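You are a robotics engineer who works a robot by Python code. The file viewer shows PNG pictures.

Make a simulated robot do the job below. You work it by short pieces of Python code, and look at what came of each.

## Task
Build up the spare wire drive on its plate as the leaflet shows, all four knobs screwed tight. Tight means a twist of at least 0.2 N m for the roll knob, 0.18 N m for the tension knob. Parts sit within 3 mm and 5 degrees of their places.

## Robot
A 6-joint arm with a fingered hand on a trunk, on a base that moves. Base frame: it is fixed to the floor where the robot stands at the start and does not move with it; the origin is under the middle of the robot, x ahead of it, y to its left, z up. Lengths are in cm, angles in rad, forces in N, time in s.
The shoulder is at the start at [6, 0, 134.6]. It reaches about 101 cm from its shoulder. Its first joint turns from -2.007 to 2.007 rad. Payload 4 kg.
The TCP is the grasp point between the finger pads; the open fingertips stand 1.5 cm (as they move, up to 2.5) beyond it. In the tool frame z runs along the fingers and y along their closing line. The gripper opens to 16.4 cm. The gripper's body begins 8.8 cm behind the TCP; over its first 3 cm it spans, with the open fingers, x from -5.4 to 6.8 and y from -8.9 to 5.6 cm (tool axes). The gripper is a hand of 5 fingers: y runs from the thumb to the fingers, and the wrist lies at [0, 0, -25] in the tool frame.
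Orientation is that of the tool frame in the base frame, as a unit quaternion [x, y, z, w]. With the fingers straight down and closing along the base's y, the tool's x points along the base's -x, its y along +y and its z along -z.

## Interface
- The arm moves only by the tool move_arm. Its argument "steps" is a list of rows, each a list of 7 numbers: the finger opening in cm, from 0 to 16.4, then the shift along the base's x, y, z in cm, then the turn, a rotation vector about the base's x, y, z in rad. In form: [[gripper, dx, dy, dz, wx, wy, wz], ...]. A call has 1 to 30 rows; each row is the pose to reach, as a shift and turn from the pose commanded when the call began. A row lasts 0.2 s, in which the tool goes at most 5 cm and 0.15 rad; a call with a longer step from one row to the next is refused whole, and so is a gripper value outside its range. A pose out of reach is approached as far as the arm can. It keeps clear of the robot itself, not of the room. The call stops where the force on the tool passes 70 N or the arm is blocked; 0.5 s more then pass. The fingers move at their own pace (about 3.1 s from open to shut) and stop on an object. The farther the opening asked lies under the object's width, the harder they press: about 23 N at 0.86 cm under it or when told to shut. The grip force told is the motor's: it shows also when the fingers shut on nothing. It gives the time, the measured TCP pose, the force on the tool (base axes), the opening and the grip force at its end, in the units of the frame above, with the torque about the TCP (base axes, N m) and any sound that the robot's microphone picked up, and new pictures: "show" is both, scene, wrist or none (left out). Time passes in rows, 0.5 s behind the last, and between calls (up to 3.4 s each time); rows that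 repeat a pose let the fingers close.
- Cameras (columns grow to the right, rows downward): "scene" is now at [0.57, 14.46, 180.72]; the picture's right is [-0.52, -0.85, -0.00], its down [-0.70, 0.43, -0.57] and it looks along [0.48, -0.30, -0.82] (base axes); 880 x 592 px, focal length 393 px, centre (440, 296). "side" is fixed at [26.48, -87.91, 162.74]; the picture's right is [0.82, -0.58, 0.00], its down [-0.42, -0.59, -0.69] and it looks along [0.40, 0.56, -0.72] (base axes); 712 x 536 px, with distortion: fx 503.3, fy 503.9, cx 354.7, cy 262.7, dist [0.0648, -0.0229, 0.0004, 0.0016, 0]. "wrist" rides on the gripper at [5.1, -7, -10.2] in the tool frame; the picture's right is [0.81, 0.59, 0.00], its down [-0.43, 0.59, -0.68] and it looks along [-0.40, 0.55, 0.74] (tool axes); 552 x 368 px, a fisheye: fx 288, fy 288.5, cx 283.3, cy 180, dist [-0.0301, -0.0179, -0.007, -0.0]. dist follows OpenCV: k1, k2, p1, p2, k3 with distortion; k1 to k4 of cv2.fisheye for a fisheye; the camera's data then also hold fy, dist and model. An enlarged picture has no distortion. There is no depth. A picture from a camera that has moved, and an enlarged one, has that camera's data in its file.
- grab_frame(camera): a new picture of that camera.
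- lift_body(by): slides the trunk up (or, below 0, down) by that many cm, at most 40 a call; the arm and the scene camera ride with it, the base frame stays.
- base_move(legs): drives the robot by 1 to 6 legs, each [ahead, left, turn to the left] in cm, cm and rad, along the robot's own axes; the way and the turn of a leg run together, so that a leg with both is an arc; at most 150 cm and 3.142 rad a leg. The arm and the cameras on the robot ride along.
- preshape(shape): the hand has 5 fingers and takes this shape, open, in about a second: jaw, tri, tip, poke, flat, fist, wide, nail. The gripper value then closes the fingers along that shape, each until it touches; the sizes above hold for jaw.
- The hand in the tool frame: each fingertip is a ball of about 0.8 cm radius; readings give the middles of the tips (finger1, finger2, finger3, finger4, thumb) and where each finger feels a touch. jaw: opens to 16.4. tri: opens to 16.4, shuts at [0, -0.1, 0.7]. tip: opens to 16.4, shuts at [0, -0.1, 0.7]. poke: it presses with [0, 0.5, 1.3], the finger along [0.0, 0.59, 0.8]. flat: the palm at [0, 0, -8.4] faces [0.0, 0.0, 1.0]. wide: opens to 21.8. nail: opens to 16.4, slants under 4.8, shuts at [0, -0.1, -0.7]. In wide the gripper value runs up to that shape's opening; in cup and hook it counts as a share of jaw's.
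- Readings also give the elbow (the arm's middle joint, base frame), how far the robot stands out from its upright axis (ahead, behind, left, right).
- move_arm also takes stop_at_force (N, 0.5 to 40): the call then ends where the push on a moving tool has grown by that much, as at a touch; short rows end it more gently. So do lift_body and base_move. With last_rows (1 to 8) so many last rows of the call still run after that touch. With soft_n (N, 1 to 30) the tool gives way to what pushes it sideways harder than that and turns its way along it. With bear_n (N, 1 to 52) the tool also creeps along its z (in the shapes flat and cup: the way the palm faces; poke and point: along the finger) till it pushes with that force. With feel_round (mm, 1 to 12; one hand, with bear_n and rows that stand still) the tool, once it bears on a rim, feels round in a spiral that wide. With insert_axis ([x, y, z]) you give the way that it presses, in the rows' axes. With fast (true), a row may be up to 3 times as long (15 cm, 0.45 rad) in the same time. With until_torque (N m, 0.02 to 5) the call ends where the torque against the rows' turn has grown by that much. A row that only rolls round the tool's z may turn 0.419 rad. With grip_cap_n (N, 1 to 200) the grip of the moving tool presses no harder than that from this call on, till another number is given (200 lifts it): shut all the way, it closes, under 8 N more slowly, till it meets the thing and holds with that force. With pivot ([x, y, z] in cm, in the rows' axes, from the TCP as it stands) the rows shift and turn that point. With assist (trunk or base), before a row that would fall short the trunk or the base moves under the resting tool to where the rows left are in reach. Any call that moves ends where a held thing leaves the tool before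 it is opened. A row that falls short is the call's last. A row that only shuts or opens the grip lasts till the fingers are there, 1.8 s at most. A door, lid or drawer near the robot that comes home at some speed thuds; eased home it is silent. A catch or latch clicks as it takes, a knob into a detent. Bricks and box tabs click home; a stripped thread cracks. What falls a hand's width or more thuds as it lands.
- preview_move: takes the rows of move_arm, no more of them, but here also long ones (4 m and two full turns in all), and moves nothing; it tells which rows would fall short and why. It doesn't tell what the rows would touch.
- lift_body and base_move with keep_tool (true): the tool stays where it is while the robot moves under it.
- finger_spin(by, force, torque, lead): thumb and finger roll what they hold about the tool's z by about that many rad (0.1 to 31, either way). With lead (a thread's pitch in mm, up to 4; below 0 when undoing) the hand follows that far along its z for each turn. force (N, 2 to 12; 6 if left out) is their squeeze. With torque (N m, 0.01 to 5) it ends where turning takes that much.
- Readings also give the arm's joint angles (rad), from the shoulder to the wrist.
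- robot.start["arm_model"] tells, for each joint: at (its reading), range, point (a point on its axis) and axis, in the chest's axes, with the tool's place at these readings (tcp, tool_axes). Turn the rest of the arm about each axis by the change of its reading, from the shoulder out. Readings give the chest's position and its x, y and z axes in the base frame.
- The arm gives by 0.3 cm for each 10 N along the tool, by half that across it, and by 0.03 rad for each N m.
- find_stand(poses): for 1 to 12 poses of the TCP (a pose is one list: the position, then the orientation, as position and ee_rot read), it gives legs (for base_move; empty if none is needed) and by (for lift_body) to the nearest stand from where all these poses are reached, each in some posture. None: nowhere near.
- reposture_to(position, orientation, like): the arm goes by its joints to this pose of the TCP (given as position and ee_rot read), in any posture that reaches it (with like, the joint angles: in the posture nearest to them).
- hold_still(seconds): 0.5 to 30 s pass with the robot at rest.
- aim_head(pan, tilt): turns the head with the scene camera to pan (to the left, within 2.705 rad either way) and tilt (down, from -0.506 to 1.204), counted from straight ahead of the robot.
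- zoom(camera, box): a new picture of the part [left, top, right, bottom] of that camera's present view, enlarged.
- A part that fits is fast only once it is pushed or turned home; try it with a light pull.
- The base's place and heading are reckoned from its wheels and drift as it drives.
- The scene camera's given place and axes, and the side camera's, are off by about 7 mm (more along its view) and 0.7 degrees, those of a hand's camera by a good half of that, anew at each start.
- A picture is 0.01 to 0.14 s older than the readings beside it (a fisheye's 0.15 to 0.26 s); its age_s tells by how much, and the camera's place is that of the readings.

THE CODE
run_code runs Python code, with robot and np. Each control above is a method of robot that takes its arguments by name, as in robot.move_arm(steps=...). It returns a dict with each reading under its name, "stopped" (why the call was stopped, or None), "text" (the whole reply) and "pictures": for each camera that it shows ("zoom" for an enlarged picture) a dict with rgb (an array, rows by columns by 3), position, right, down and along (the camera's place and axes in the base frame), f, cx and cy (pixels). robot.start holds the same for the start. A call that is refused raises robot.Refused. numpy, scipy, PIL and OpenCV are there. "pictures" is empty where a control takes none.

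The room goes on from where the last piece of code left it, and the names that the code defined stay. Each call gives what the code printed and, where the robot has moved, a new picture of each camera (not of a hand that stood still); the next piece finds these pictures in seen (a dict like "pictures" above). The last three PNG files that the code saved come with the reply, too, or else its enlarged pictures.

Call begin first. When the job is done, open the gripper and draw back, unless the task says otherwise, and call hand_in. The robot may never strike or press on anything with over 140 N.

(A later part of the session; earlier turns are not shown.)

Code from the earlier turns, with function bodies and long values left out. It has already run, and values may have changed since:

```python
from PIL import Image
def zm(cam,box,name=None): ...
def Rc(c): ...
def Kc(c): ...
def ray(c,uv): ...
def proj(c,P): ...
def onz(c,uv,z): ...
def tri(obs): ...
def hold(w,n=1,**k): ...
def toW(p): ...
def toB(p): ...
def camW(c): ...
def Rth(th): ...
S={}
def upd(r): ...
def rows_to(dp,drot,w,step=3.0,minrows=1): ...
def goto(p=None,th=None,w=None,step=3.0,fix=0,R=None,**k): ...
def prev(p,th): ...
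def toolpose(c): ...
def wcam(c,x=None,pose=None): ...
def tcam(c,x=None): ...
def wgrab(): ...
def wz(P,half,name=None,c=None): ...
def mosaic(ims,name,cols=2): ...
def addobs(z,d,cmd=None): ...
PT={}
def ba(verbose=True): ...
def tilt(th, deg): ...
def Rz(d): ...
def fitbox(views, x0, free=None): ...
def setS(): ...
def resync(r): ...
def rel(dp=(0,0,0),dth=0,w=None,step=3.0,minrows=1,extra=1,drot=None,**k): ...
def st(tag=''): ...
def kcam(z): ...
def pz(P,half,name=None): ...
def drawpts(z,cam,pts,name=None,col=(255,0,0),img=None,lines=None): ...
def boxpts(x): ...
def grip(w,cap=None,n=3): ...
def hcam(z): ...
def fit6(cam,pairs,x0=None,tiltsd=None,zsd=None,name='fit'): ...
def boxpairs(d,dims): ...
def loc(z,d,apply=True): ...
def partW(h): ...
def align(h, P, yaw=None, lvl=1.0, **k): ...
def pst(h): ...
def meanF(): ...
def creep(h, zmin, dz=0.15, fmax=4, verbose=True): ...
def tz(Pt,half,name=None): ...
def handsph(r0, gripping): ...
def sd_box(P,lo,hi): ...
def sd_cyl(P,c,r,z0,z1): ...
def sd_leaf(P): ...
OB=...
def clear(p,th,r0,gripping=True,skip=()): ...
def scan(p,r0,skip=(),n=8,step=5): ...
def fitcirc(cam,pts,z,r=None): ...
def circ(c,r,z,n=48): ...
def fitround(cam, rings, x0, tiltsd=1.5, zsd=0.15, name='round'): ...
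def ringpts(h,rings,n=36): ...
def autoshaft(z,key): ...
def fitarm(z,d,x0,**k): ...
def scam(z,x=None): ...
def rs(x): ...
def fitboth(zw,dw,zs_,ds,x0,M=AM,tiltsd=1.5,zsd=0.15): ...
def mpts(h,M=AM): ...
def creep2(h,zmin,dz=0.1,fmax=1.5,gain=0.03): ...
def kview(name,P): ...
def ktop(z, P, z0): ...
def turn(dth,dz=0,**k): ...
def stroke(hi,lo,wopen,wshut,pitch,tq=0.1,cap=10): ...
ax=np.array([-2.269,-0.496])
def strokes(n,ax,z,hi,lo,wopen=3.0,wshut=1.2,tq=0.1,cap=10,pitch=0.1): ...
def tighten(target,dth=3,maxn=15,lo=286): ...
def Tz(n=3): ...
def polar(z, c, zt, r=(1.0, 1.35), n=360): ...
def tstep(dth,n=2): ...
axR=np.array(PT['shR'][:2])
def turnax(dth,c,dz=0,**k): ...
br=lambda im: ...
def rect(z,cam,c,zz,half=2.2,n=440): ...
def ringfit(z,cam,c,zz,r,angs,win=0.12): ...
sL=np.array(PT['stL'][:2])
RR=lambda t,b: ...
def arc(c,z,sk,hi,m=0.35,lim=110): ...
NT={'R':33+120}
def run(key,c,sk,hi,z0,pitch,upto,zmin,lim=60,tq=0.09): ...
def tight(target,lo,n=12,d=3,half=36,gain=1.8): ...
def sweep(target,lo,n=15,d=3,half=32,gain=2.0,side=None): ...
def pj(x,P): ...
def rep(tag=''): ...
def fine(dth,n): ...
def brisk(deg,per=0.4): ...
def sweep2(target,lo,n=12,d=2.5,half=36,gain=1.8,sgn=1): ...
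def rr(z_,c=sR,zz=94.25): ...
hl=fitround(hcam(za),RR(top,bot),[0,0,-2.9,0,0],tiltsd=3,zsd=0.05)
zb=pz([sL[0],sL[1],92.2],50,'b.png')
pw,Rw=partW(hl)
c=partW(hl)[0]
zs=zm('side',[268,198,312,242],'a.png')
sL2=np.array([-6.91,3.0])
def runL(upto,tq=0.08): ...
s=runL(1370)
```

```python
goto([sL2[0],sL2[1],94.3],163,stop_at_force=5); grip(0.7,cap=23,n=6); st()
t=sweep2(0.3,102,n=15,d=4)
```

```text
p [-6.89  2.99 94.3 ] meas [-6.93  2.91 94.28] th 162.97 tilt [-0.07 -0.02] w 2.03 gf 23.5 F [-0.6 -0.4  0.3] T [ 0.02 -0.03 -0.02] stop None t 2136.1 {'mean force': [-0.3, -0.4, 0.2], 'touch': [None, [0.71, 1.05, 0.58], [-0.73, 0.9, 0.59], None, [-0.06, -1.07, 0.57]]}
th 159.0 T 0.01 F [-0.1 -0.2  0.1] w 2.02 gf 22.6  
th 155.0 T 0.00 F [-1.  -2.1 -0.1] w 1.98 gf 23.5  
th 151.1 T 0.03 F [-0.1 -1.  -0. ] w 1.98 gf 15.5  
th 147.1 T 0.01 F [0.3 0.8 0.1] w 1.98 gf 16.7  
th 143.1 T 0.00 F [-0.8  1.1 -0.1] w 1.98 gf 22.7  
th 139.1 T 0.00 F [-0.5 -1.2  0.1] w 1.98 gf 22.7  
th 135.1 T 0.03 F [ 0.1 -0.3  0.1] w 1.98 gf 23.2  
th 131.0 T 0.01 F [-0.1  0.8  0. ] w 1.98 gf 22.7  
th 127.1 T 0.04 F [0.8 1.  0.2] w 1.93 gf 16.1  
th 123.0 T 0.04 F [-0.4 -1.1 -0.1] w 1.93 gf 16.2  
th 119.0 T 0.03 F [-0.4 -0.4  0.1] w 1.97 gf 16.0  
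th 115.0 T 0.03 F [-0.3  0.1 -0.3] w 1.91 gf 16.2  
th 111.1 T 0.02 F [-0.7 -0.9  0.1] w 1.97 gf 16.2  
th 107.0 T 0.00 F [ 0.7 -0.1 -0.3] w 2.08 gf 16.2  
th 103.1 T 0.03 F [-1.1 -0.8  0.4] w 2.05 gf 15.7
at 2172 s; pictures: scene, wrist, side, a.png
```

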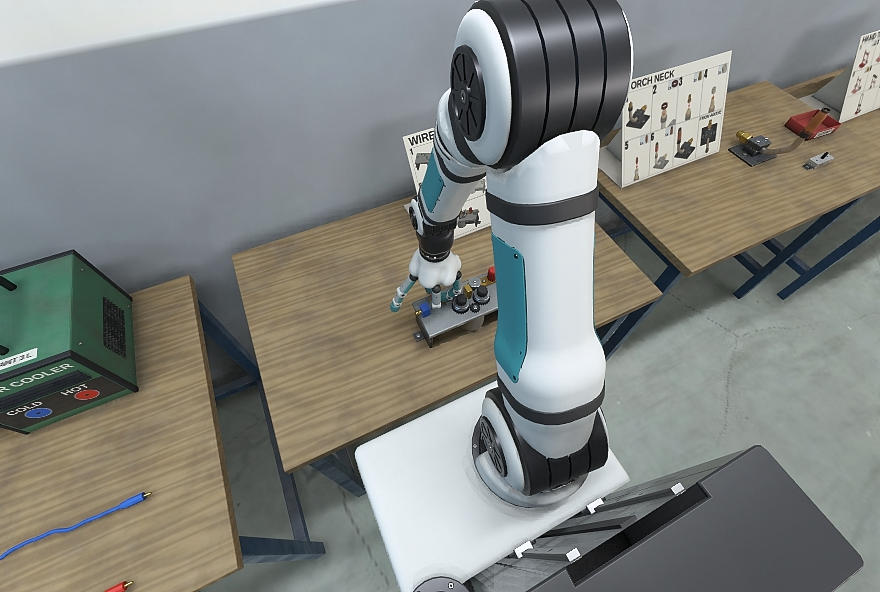

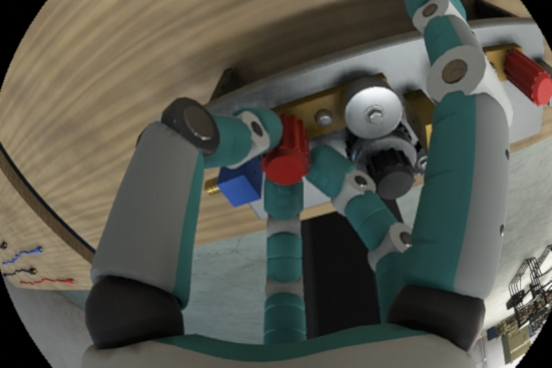

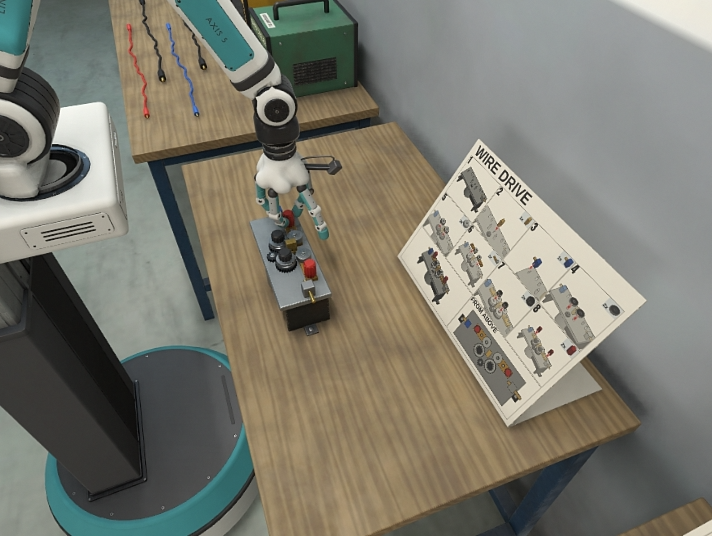

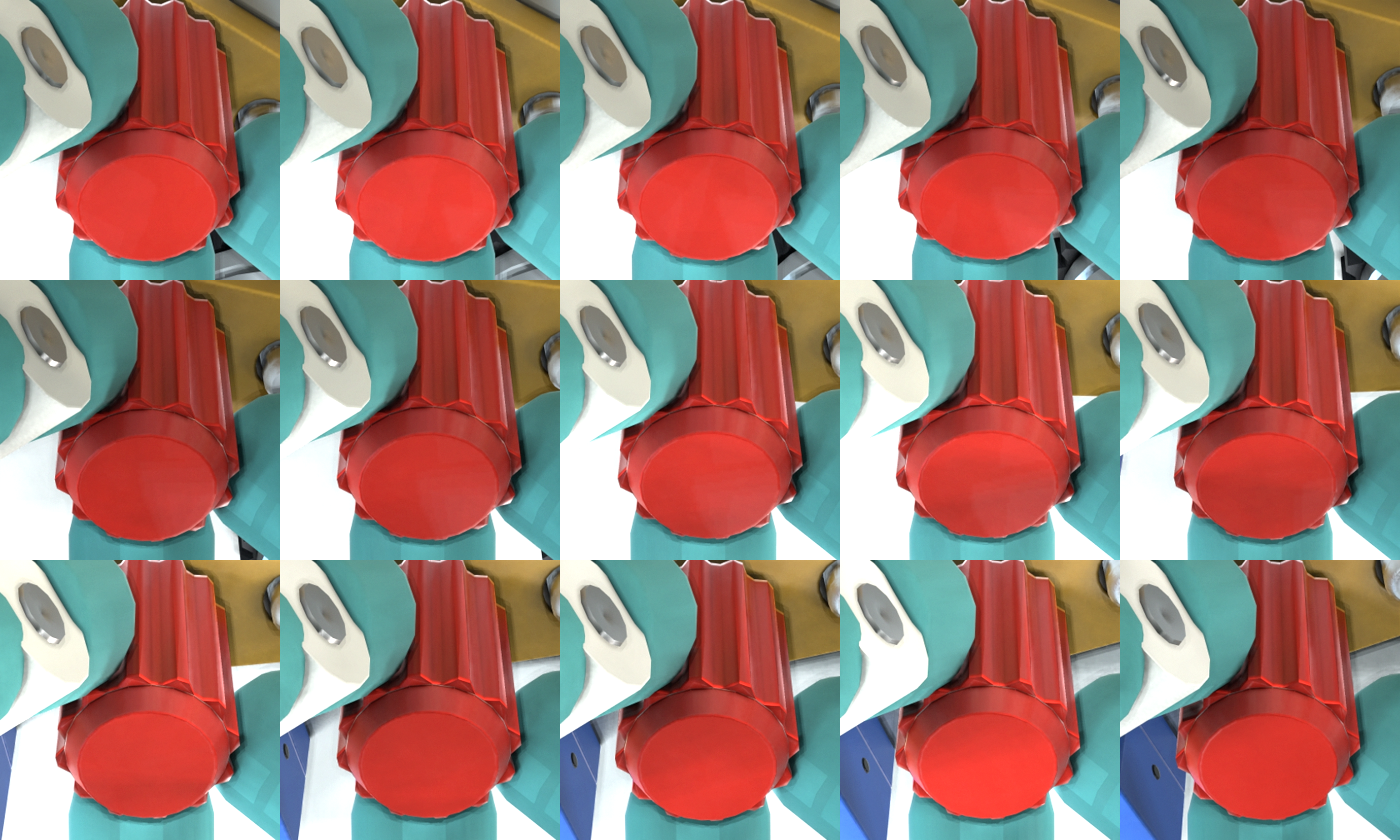

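```python
grip(2.7,n=4); goto([sL2[0],sL2[1],94.3],163,stop_at_force=5); grip(0.7,cap=23,n=6); st()
t=sweep2(0.3,102,n=15,d=4)
```

```text
p [-6.91  3.01 94.32] meas [-6.9   3.05 94.38] th 163.01 tilt [ 0. -0.] w 1.64 gf 16.2 F [ 0.7 -0.1 -0.3] T [0. 0. 0.] stop None t 2178.2 {'mean force': [0.5, -0.1, 0.1], 'touch': [None, [0.57, 0.92, 0.73], [-0.62, 0.93, 0.72], None, [0.01, -1.1, 0.64]]}
th 159.0 T 0.00 F [ 0.3  0.7 -0.2] w 1.64 gf 16.5  
th 155.0 T 0.04 F [ 0.2  1.4 -0.2] w 1.69 gf 21.3  
th 151.0 T 0.03 F [ 0.1 -0.4  0.2] w 1.7 gf 23.0  
th 147.0 T 0.02 F [-1.  -2.   0.1] w 1.72 gf 23.1  
th 143.0 T 0.06 F [-0.2 -0.6 -0.1] w 1.68 gf 23.0  
th 139.0 T 0.02 F [ 0.5  0.5 -0.2] w 1.68 gf 22.8  
th 135.0 T 0.04 F [-0.8 -0.9 -0.3] w 1.72 gf 23.3  
th 131.0 T 0.05 F [ 0.2 -0.   0. ] w 1.7 gf 22.8  
th 127.0 T 0.07 F [-0.8 -2.   0.1] w 1.7 gf 23.0  
th 123.1 T 0.08 F [ 0.1 -0.2  0.3] w 1.72 gf 22.9  
th 119.0 T 0.09 F [-0.6 -1.3  0.1] w 1.72 gf 22.7  
th 115.0 T 0.11 F [-1.4 -0.7 -0.2] w 1.72 gf 22.8  
th 111.0 T 0.12 F [-1.7  0.3 -0.1] w 1.72 gf 22.9  
th 107.1 T 0.13 F [-1.8 -1.2  0.2] w 1.73 gf 23.2  
th 103.1 T 0.14 F [-2.4  0.2  0. ] w 1.72 gf 23.4
at 2219 s; pictures: scene, wrist, side, a.png
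```

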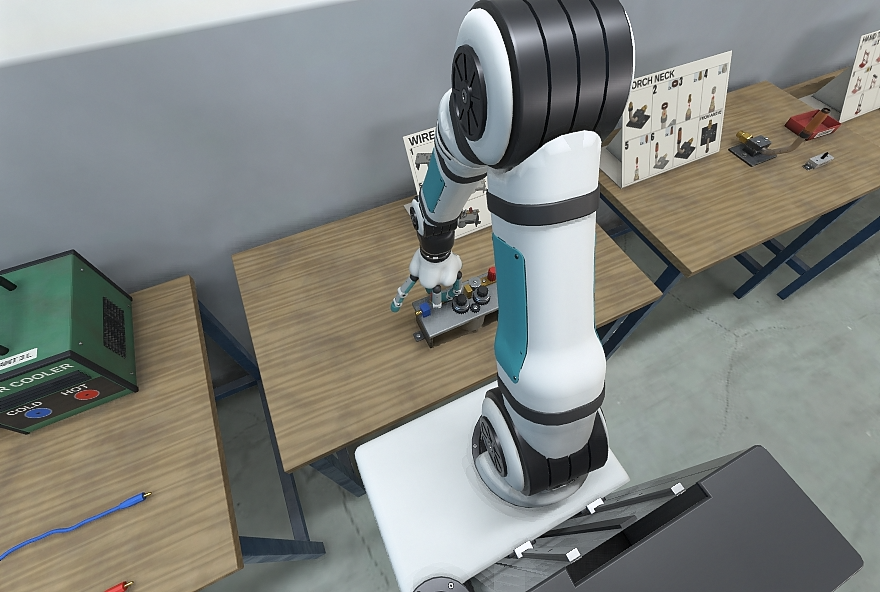

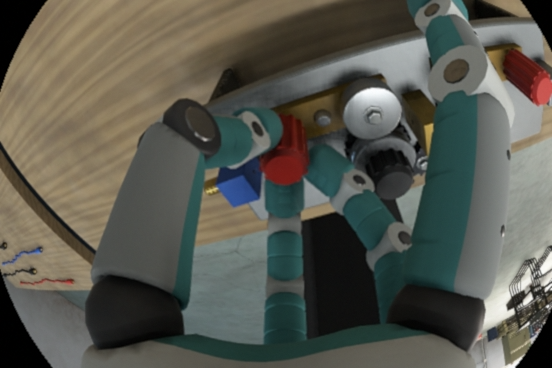

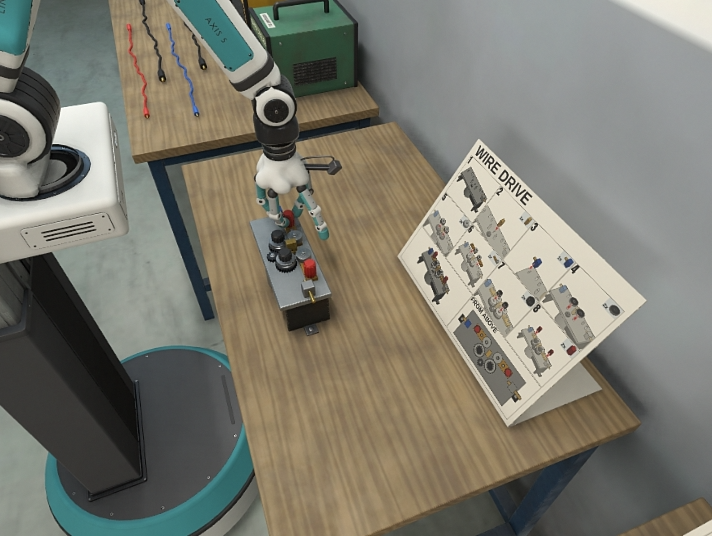

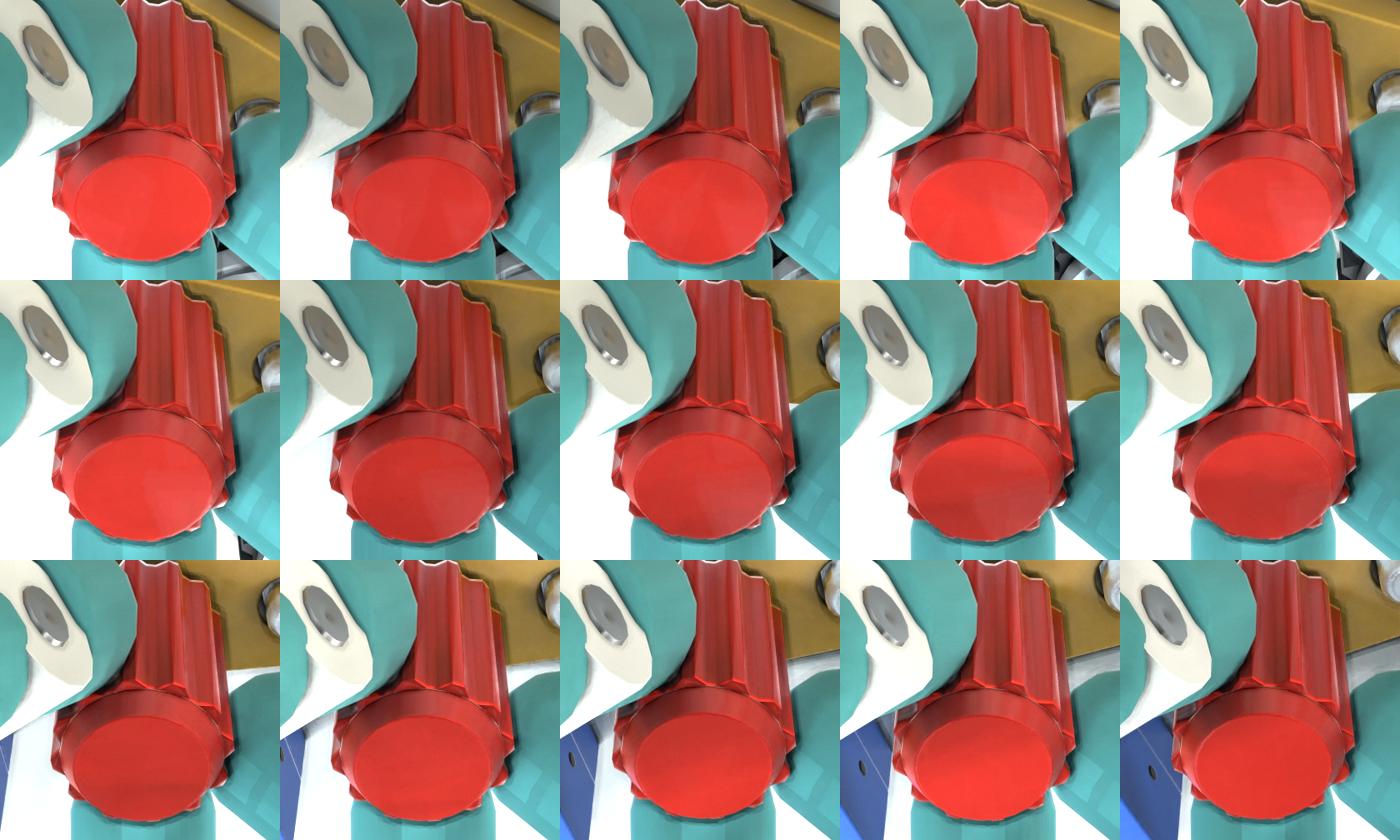

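```python
grip(2.7,n=4); goto([sL2[0],sL2[1],94.3],163,stop_at_force=5); grip(0.7,cap=23,n=6); st()
t=sweep2(0.335,102,n=20,d=3)
```

```text
p [-6.92  3.01 94.31] meas [-6.97  3.09 94.31] th 162.94 tilt [-0.05  0.03] w 1.9 gf 15.7 F [-0.3 -0.8 -0.4] T [0.01 0.01 0.02] stop None t 2225.6 {'mean force': [-0.2, -0.3, 0.2], 'touch': [None, [0.58, 0.94, 0.56], [-0.79, 1.07, 0.54], None, [0.13, -1.07, 0.56]]}
th 159.9 T 0.05 F [0.  0.1 0.1] w 1.94 gf 22.8  
th 156.9 T 0.05 F [0.1 1.1 0.4] w 1.91 gf 23.0  
th 154.0 T 0.10 F [ 0.4  0.2 -0.2] w 1.91 gf 22.6  
th 151.0 T 0.14 F [-0.3 -0.8  0.2] w 1.92 gf 23.4  
th 148.0 T 0.14 F [-0.3 -0.9  0.2] w 1.89 gf 23.3  
th 145.0 T 0.14 F [-0.1 -1.  -0.2] w 1.89 gf 23.0  
th 142.0 T 0.17 F [-0.1 -1.4 -0. ] w 1.89 gf 22.6  
th 139.0 T 0.19 F [-0.6 -2.3  0.3] w 1.85 gf 23.1  
th 136.0 T 0.20 F [-0.5 -2.5  0.1] w 1.88 gf 23.0  
th 133.0 T 0.20 F [-0.4 -2.1 -0.2] w 1.88 gf 23.3  
th 130.0 T 0.21 F [-0.5 -2.7  0.1] w 1.88 gf 23.6  
th 127.0 T 0.23 F [-0.8 -2.2  0.2] w 1.89 gf 22.9  
th 124.1 T 0.22 F [-1.5 -2.2 -0.3] w 1.89 gf 22.8  
th 121.1 T 0.26 F [-0.6 -2.8  0.3] w 1.88 gf 23.2  
th 118.1 T 0.19 F [-1.8 -2.8  0.1] w 1.86 gf 23.3
at 2263 s; pictures: scene, wrist, side, a.png
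```

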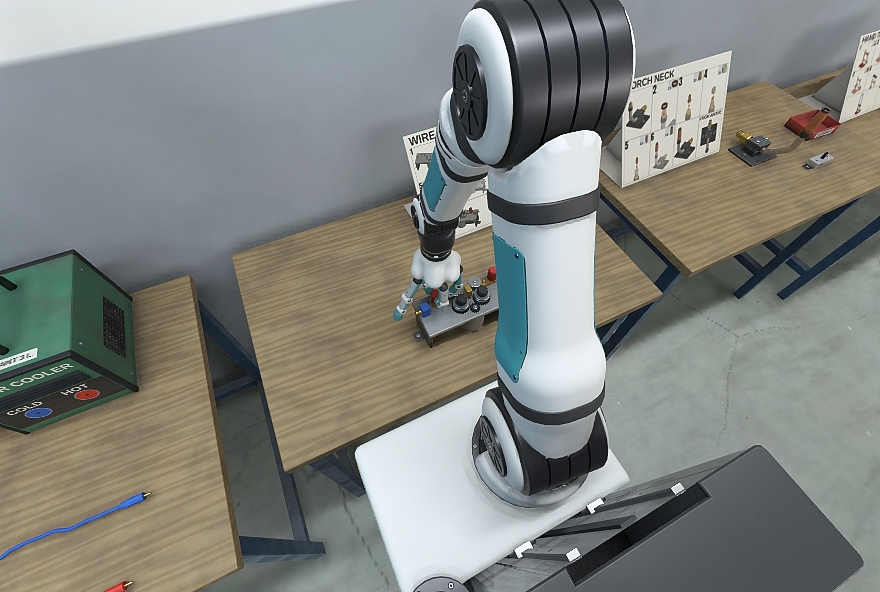

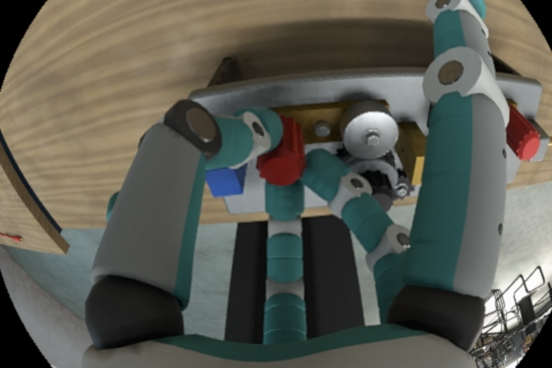

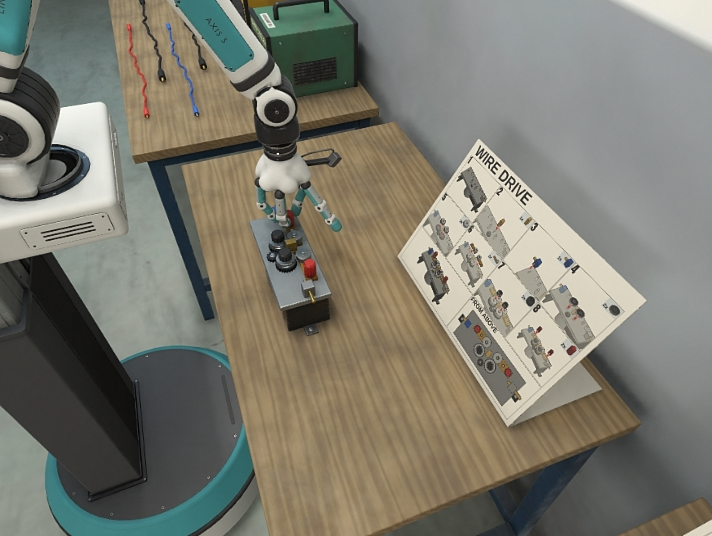

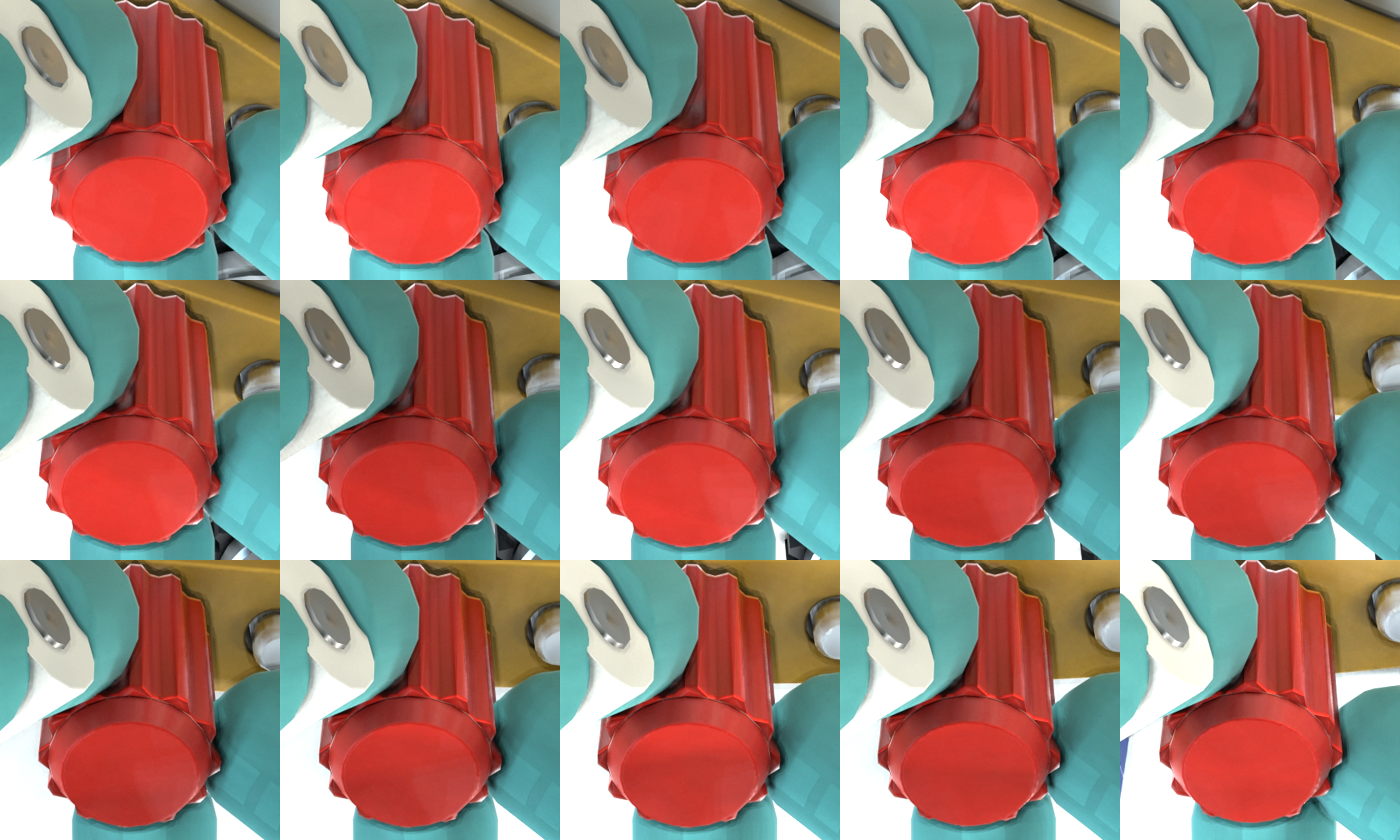

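```python
def relL():
    grip(2.7,n=4); resync(S['r']); goto([sL2[0],sL2[1],94.4],112,stop_at_force=5); rel()
    return zm('side',[268,198,312,242])
ZL=[relL()]
for th in (160,150):
    goto([sL2[0],sL2[1],94.3],th,stop_at_force=5); grip(0.7,cap=23,n=7); st()
    t=sweep2(0.34,104,n=15,d=2.5)
    ZL.append(relL())
Image.fromarray(np.hstack([rr(z_,sL) for z_ in ZL])).save('b.png')
```

```text
p [-6.89  2.99 94.35] meas [-6.84  2.97 94.4 ] th 159.99 tilt [ 0.04 -0.  ] w 1.91 gf 15.9 F [0.2 1.  0.3] T [ 0.03 -0.01 -0.06] stop None t 2270.5 {'mean force': [0.8, 0.5, 0.0], 'touch': [None, [0.49, 0.83, 0.6], [-0.72, 1.06, 0.68], None, [-0.12, -1.13, 0.57]]}
th 157.5 T -0.01 F [0.6 1.6 0.2] w 1.91 gf 15.8  
th 155.0 T 0.07 F [2.5 0.4 0.1] w 1.9 gf 23.3  
th 152.6 T 0.15 F [ 0.3 -0.4  0.2] w 1.9 gf 23.2  
th 150.1 T 0.18 F [ 1.5 -2.3 -0. ] w 1.9 gf 23.1  
th 147.6 T 0.21 F [ 0.3 -2.5 -0.1] w 1.87 gf 23.4  
th 145.2 T 0.24 F [-0.6 -2.6 -0.4] w 1.86 gf 23.5  
th 142.7 T 0.25 F [ 1.2 -3.7  0.2] w 1.89 gf 22.7  
th 140.2 T 0.28 F [-1.2 -3.7  0.1] w 1.89 gf 22.8  
th 137.7 T 0.23 F [-0.6 -2.1 -0.2] w 1.89 gf 23.2  
th 135.2 T 0.16 F [ 3.1 -0.6 -0.2] w 1.89 gf 23.3  
 p [-6.89  3.01 94.3 ] meas [-6.88  3.01 94.25] th 150.11 tilt [-0.07  0.05] w 1.9 gf 23.3 F [ 0.2  0.9 -0.1] T [-0.01  0.01 -0.06] stop None t 2304.1 {'mean force': [-0.0, 0.7, 0.0], 'touch': [None, [0.7, 0.85, 0.6], [-0.59, 0.93, 0.66], None, [-0.09, -1.22, 0.59]]}
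th 147.6 T 0.00 F [-0.2  0.8 -0.3] w 1.9 gf 22.7  
th 145.1 T 0.05 F [-0.7 -1.3 -0. ] w 1.9 gf 22.7  
th 142.6 T 0.11 F [-0.3 -0.8  0.1] w 1.89 gf 23.1  
th 140.2 T 0.20 F [ 0.2 -0.4 -0.3] w 1.89 gf 22.4  
th 137.7 T 0.26 F [-0.8 -1.4 -2.1] w 1.89 gf 23.4  
th 135.3 T 0.29 F [-0.5 -2.1 -0. ] w 1.86 gf 23.3  
th 132.8 T 0.31 F [-0.8 -2.5  0. ] w 1.84 gf 23.2  
th 130.3 T 0.33 F [-3.1 -1.5  0.2] w 1.85 gf 22.8  
th 127.8 T 0.31 F [-3.4 -1.8  0. ] w 1.86 gf 23.6  
th 125.3 T 0.32 F [-1.3 -2.5 -0.2] w 1.86 gf 23.1  
th 122.8 T 0.33 F [-1.9 -4.3  0.6] w 1.86 gf 23.1  
th 120.3 T 0.17 F [1.3 0.5 0. ] w 1.86 gf 22.5
at 2341 s; pictures: scene, wrist, side, a.png, b.png
```

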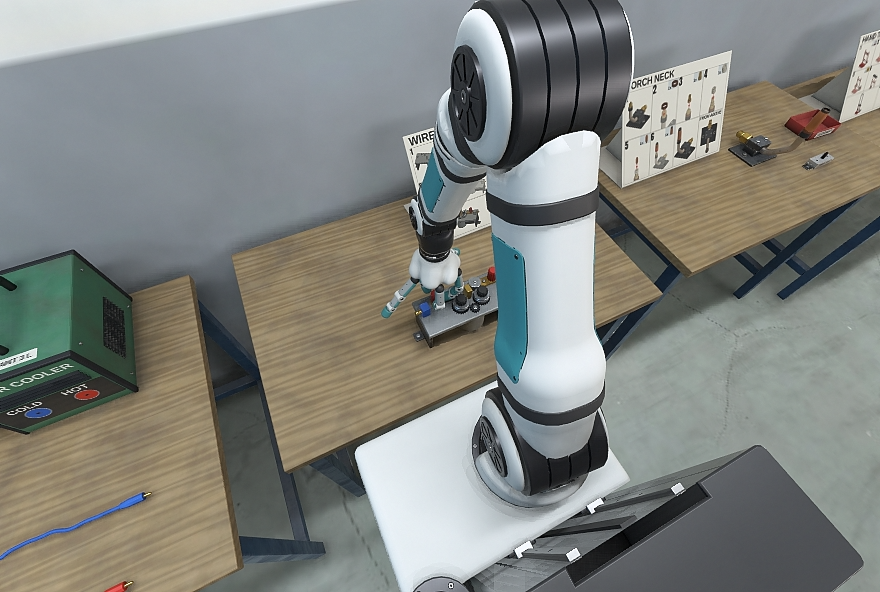

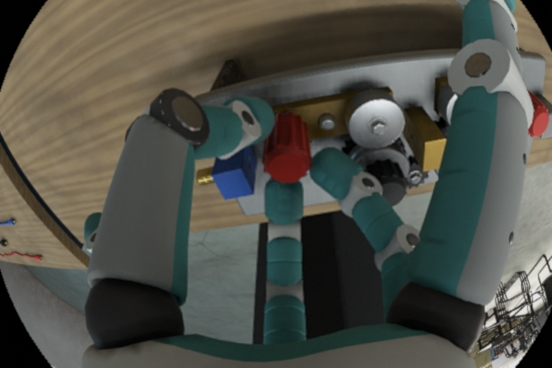

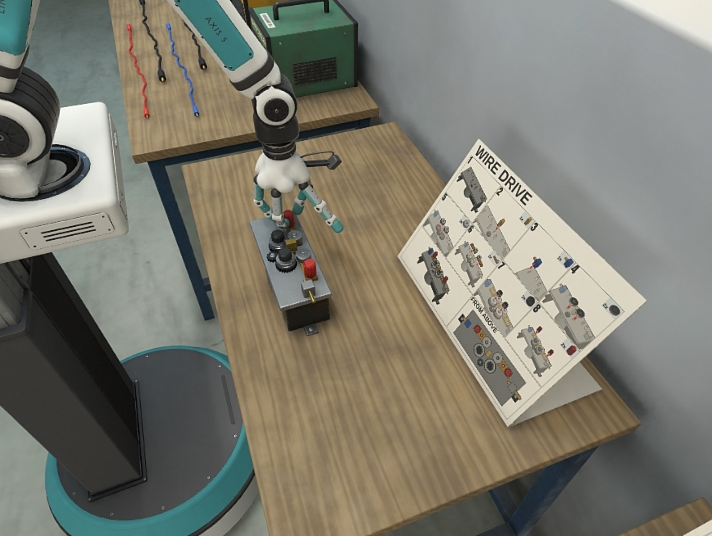

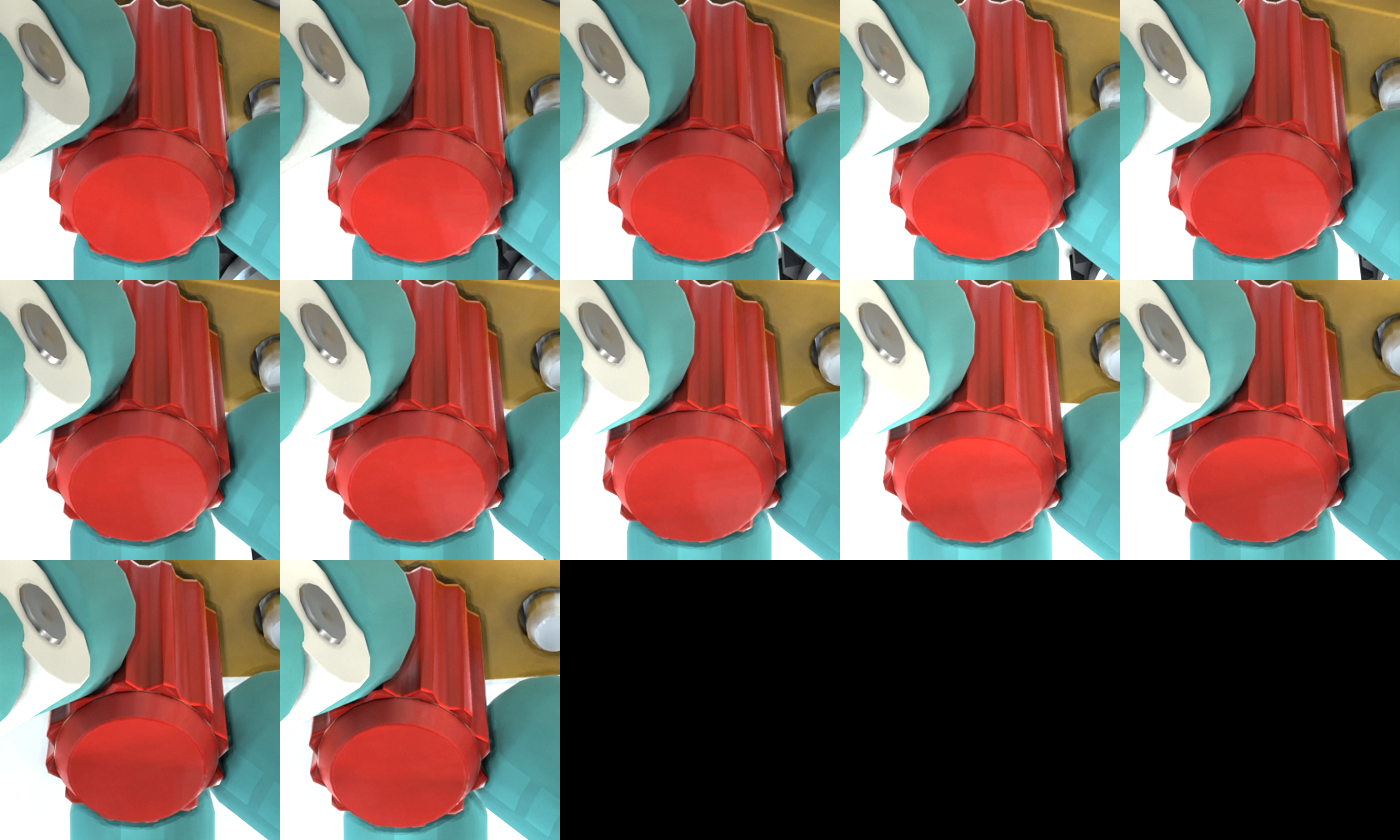

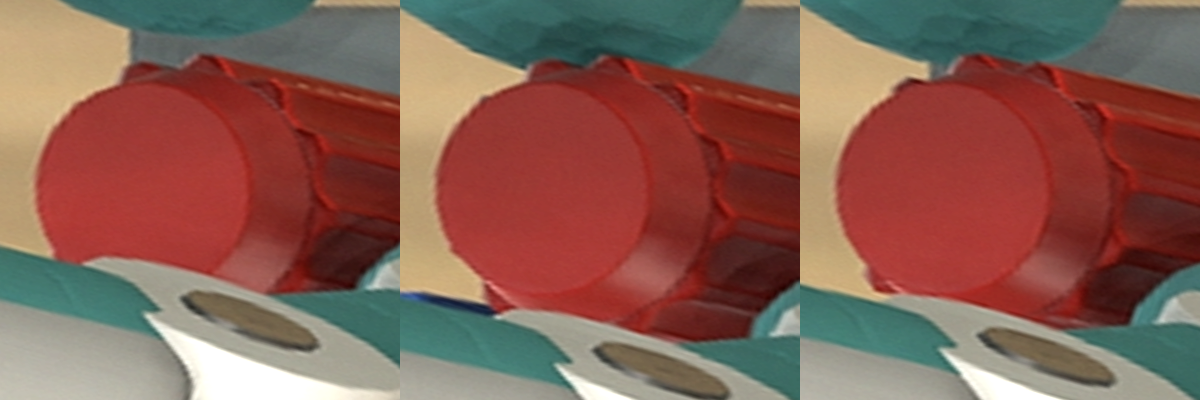

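```python
goto([None,None,103]); OB['tL']=('c',sL.copy(),1.17,91,94.55)
for nm,c,sk,rg in(('R',axR,('shR','shRt','kR'),range(180,265,4)),('L',ax,('shL','shLt','kL'),range(280,365,4))):
    print(nm,' '.join('%d:%.1f%s'%(th,*min(clear([c[0],c[1],94.3],th,2.3,True,sk)[0],clear([c[0],c[1],94.3],th,2.3,False,sk)[0],clear([c[0],c[1],94.3],th,1.8,True,sk)[0])) for th in rg))
goto([axR[0],axR[1],103],216,w=3.0); goto([axR[0],axR[1],96.5],216); goto([axR[0],axR[1],94.28],216,stop_at_force=4); rel(); st()
def relR():
    grip(3.0,n=4); resync(S['r']); goto([axR[0],axR[1],94.32],216,stop_at_force=5); rel()
    return pz([axR[0],axR[1],93.6],36)
ZK=[pz([axR[0],axR[1],93.6],36,'b.png')]
```

```text
R 180:0.1mid 184:0.3mid 188:0.4kL 192:0.4rR 196:0.4rR 200:0.4rR 204:0.4rR 208:0.4rR 212:0.4rR 216:0.4rR 220:0.3tL 224:-0.5tL 228:-0.9tL 232:-0.9tL 236:-0.9tL 240:-0.7tL 244:0.0tL 248:0.4rR 252:0.4rR 256:0.3mid 260:0.2mid 264:0.0mid
L 280:0.2mid 284:0.4mid 288:0.4rL 292:0.4rL 296:-0.1tR 300:-0.8tR 304:-0.9tR 308:-0.9tR 312:-0.9tR 316:-0.3tR 320:0.4tR 324:0.4rL 328:0.4rL 332:0.4rL 336:0.4rL 340:0.4rL 344:0.4rL 348:0.4kR 352:0.3kR 356:0.2mid 360:0.1mid 364:-0.1mid
 p [ 3.19 -0.52 94.29] meas [ 3.26 -0.52 94.32] th 215.96 tilt [-0.02 -0.01] w 2.96 gf 0.1 F [-0.  -0.3  0.5] T [-0.04  0.02  0.  ] stop None t 2348.1 {'mean force': [0.0, 0.0, -0.4]}
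at 2349 s; pictures: scene, wrist, side, b.png
```

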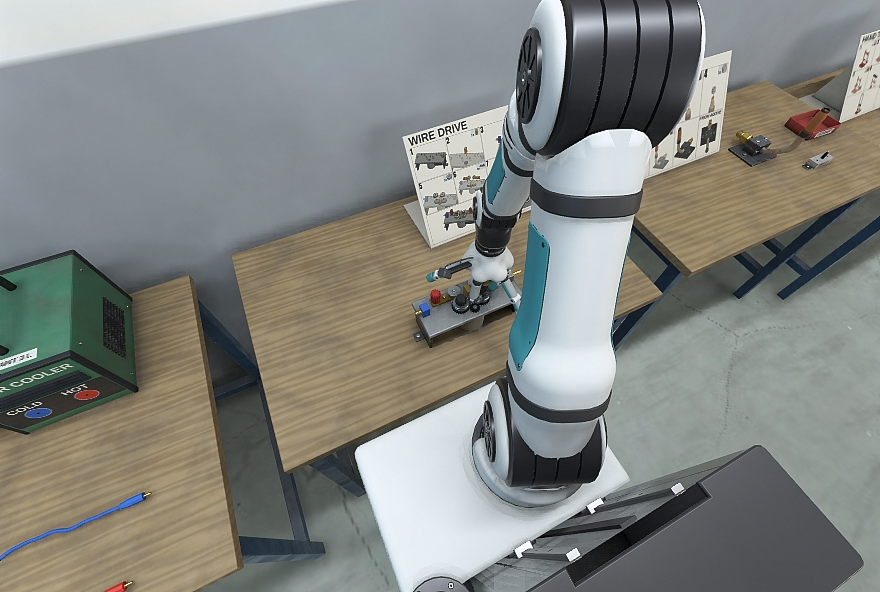

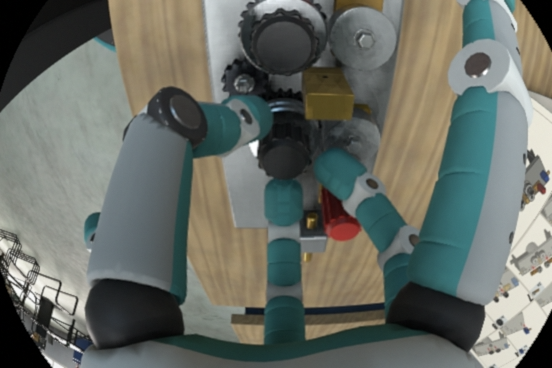

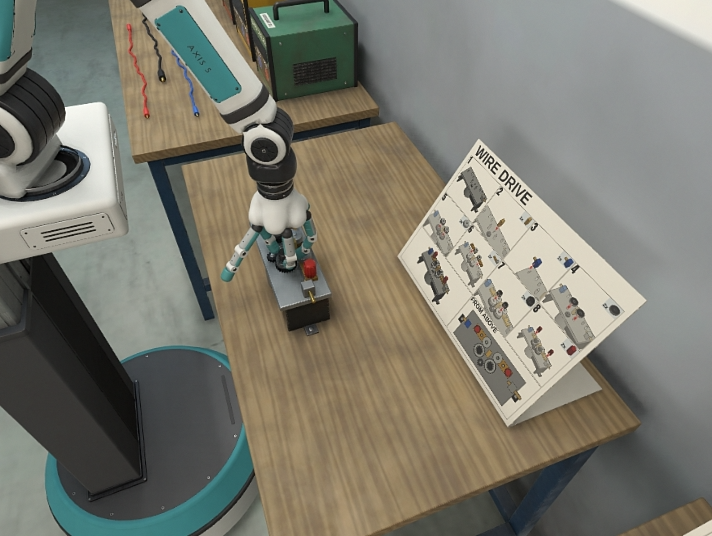

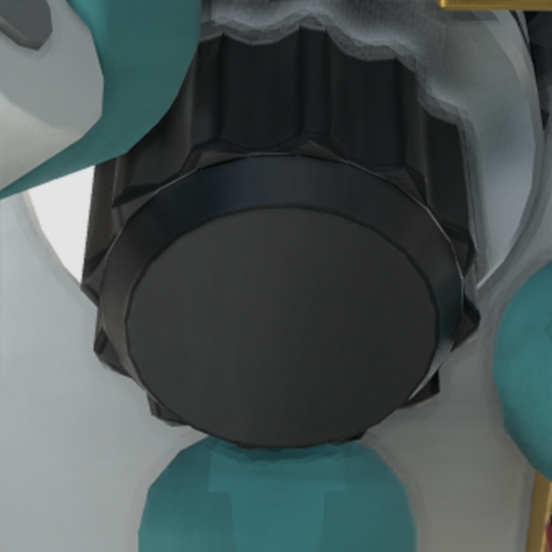

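```python
grip(0.7,cap=23,n=7); st()
t=sweep2(0.42,189,n=15,d=2.2,half=32,gain=2.0)
```

```text
p [ 3.19 -0.52 94.29] meas [ 3.35 -0.53 94.3 ] th 215.96 tilt [-0.02 -0.01] w 2.09 gf 22.8 F [-2.7  0.6 -0.6] T [ 0.03 -0.   -0.03] stop None t 2350.8 {'mean force': [-1.3, 0.3, 0.2], 'touch': [None, [0.65, 1.1, 0.73], [-0.64, 0.96, 0.6], None, [-0.07, -1.34, 0.63]]}
th 213.7 T -0.01 F [-0.7  0.4 -0.4] w 2.09 gf 22.9  
th 211.5 T 0.02 F [-0.5 -0.  -0.3] w 2.05 gf 23.0  
th 209.4 T 0.09 F [ 1.9 -0.8 -0.3] w 2.02 gf 23.0  
th 207.2 T 0.16 F [ 2.5 -1.2  0.1] w 2.05 gf 23.4  
th 205.0 T 0.18 F [ 1.2 -1.6 -0.2] w 2.05 gf 22.6  
th 202.9 T 0.26 F [-0.3  0.8 -0.2] w 2.03 gf 22.8  
th 200.7 T 0.32 F [ 0.4 -0.8 -0.1] w 2.02 gf 22.8  
th 198.6 T 0.36 F [ 0.4 -2.1  0. ] w 2.02 gf 23.0  
th 196.4 T 0.45 F [ 2.2 -1.7  0.1] w 2.05 gf 23.1
at 2375 s; pictures: scene, wrist, side, a.png
```

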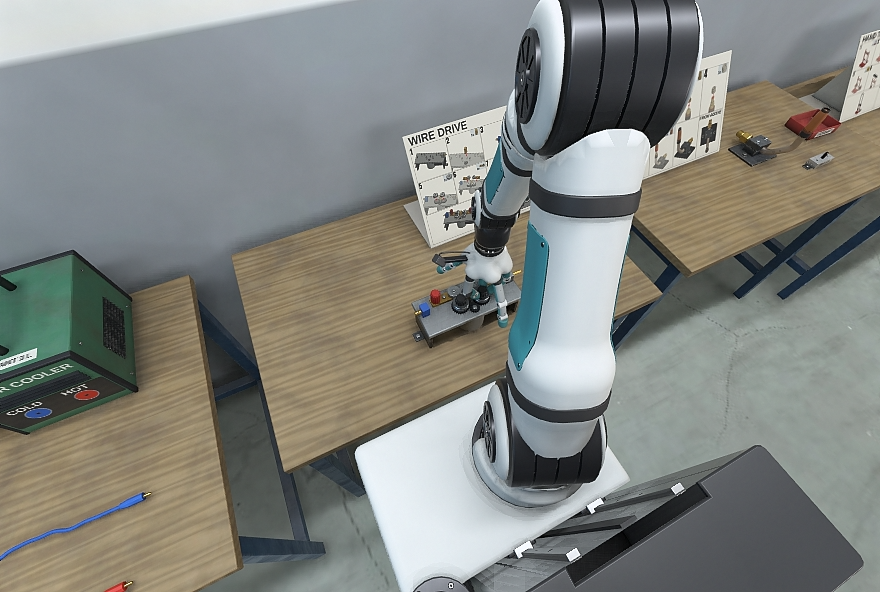

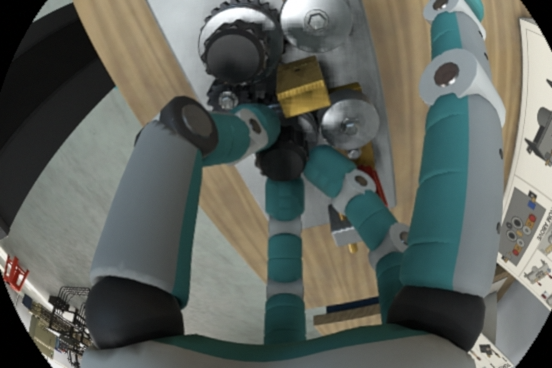

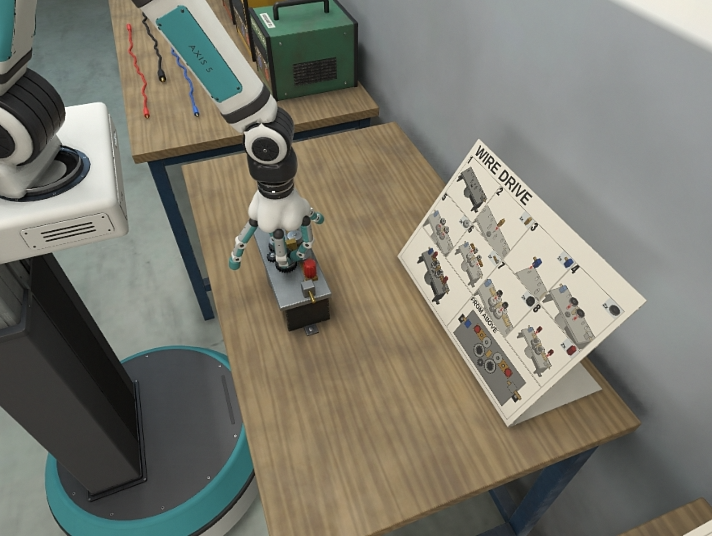

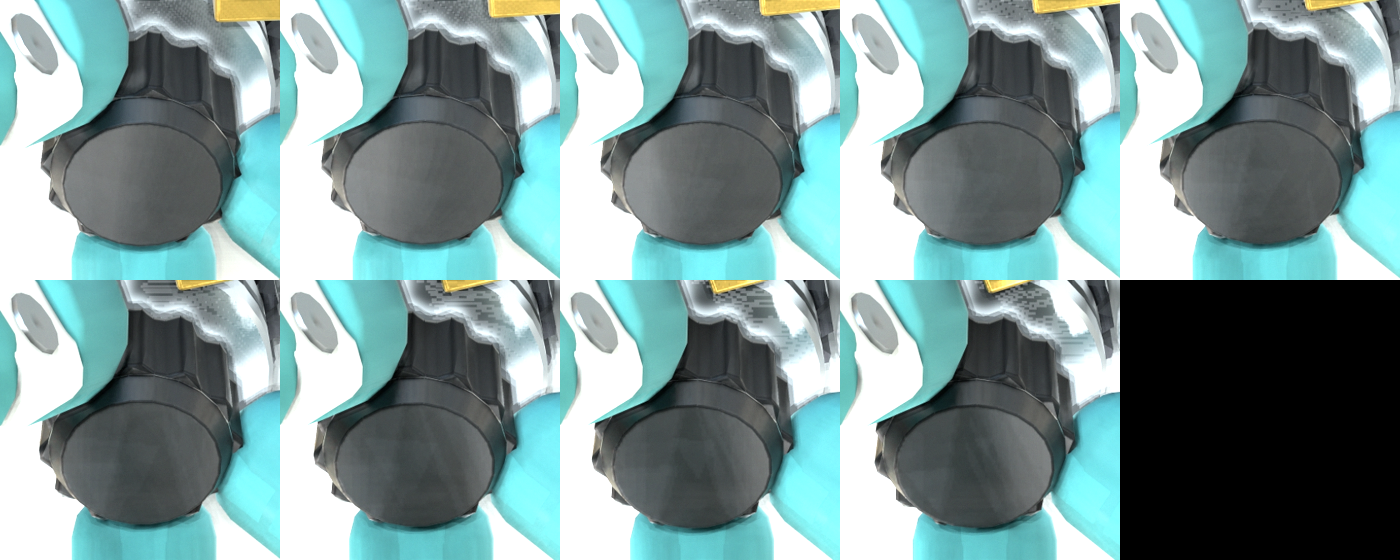

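```python
rel(dth=8,minrows=2,extra=2); rep('eased'); ZK.append(relR())
Image.fromarray(np.hstack([br(z_['rgb']) for z_ in ZK])).save('b.png')
goto([None,None,103]); goto([ax[0],ax[1],103],280); goto(None,348); goto([ax[0],ax[1],96.5],348); goto([ax[0],ax[1],94.3],348,stop_at_force=4); rel()
zL0=pz([ax[0],ax[1],93.6],36)
grip(0.7,cap=23,n=7); st()
t=sweep2(0.32,323,n=12,d=2.2,half=32,gain=2.0)
```

```text
eased th 204.4 F [ 1.8 -0.2 -0.6] T [0.03 0.01 0.27] w 1.99 gf 23.1  
 p [-2.26 -0.5  94.27] meas [-2.22 -0.53 94.11] th 347.94 tilt [-0.02 -0.07] w 1.89 gf 23.0 F [ 0.3 -0.9  0. ] T [ 0.02 -0.   -0.05] stop None t 2391.1 {'mean force': [0.2, -0.3, 0.3], 'touch': [None, [0.71, 1.05, 0.64], [-0.72, 1.0, 0.67], None, [-0.08, -1.26, 0.69]]}
th 345.8 T -0.03 F [-0.3 -1.7  0.2] w 1.89 gf 22.6  
th 343.6 T 0.06 F [ 1.  -0.4 -0. ] w 1.86 gf 23.5  
th 341.4 T 0.11 F [-0.5  1.4 -2.6] w 1.86 gf 22.9  
th 339.2 T 0.21 F [ 0.   2.1 -2.8] w 1.85 gf 23.2  
th 337.0 T 0.29 F [-0.2  1.8 -3. ] w 1.86 gf 23.3  
th 334.8 T 0.30 F [ 0.8  2.9 -2.8] w 1.85 gf 23.0  
th 332.8 T 0.37 F [-0.2  1.5 -0.6] w 1.9 gf 22.7
at 2409 s; pictures: scene, wrist, side, b.png, a.png
```

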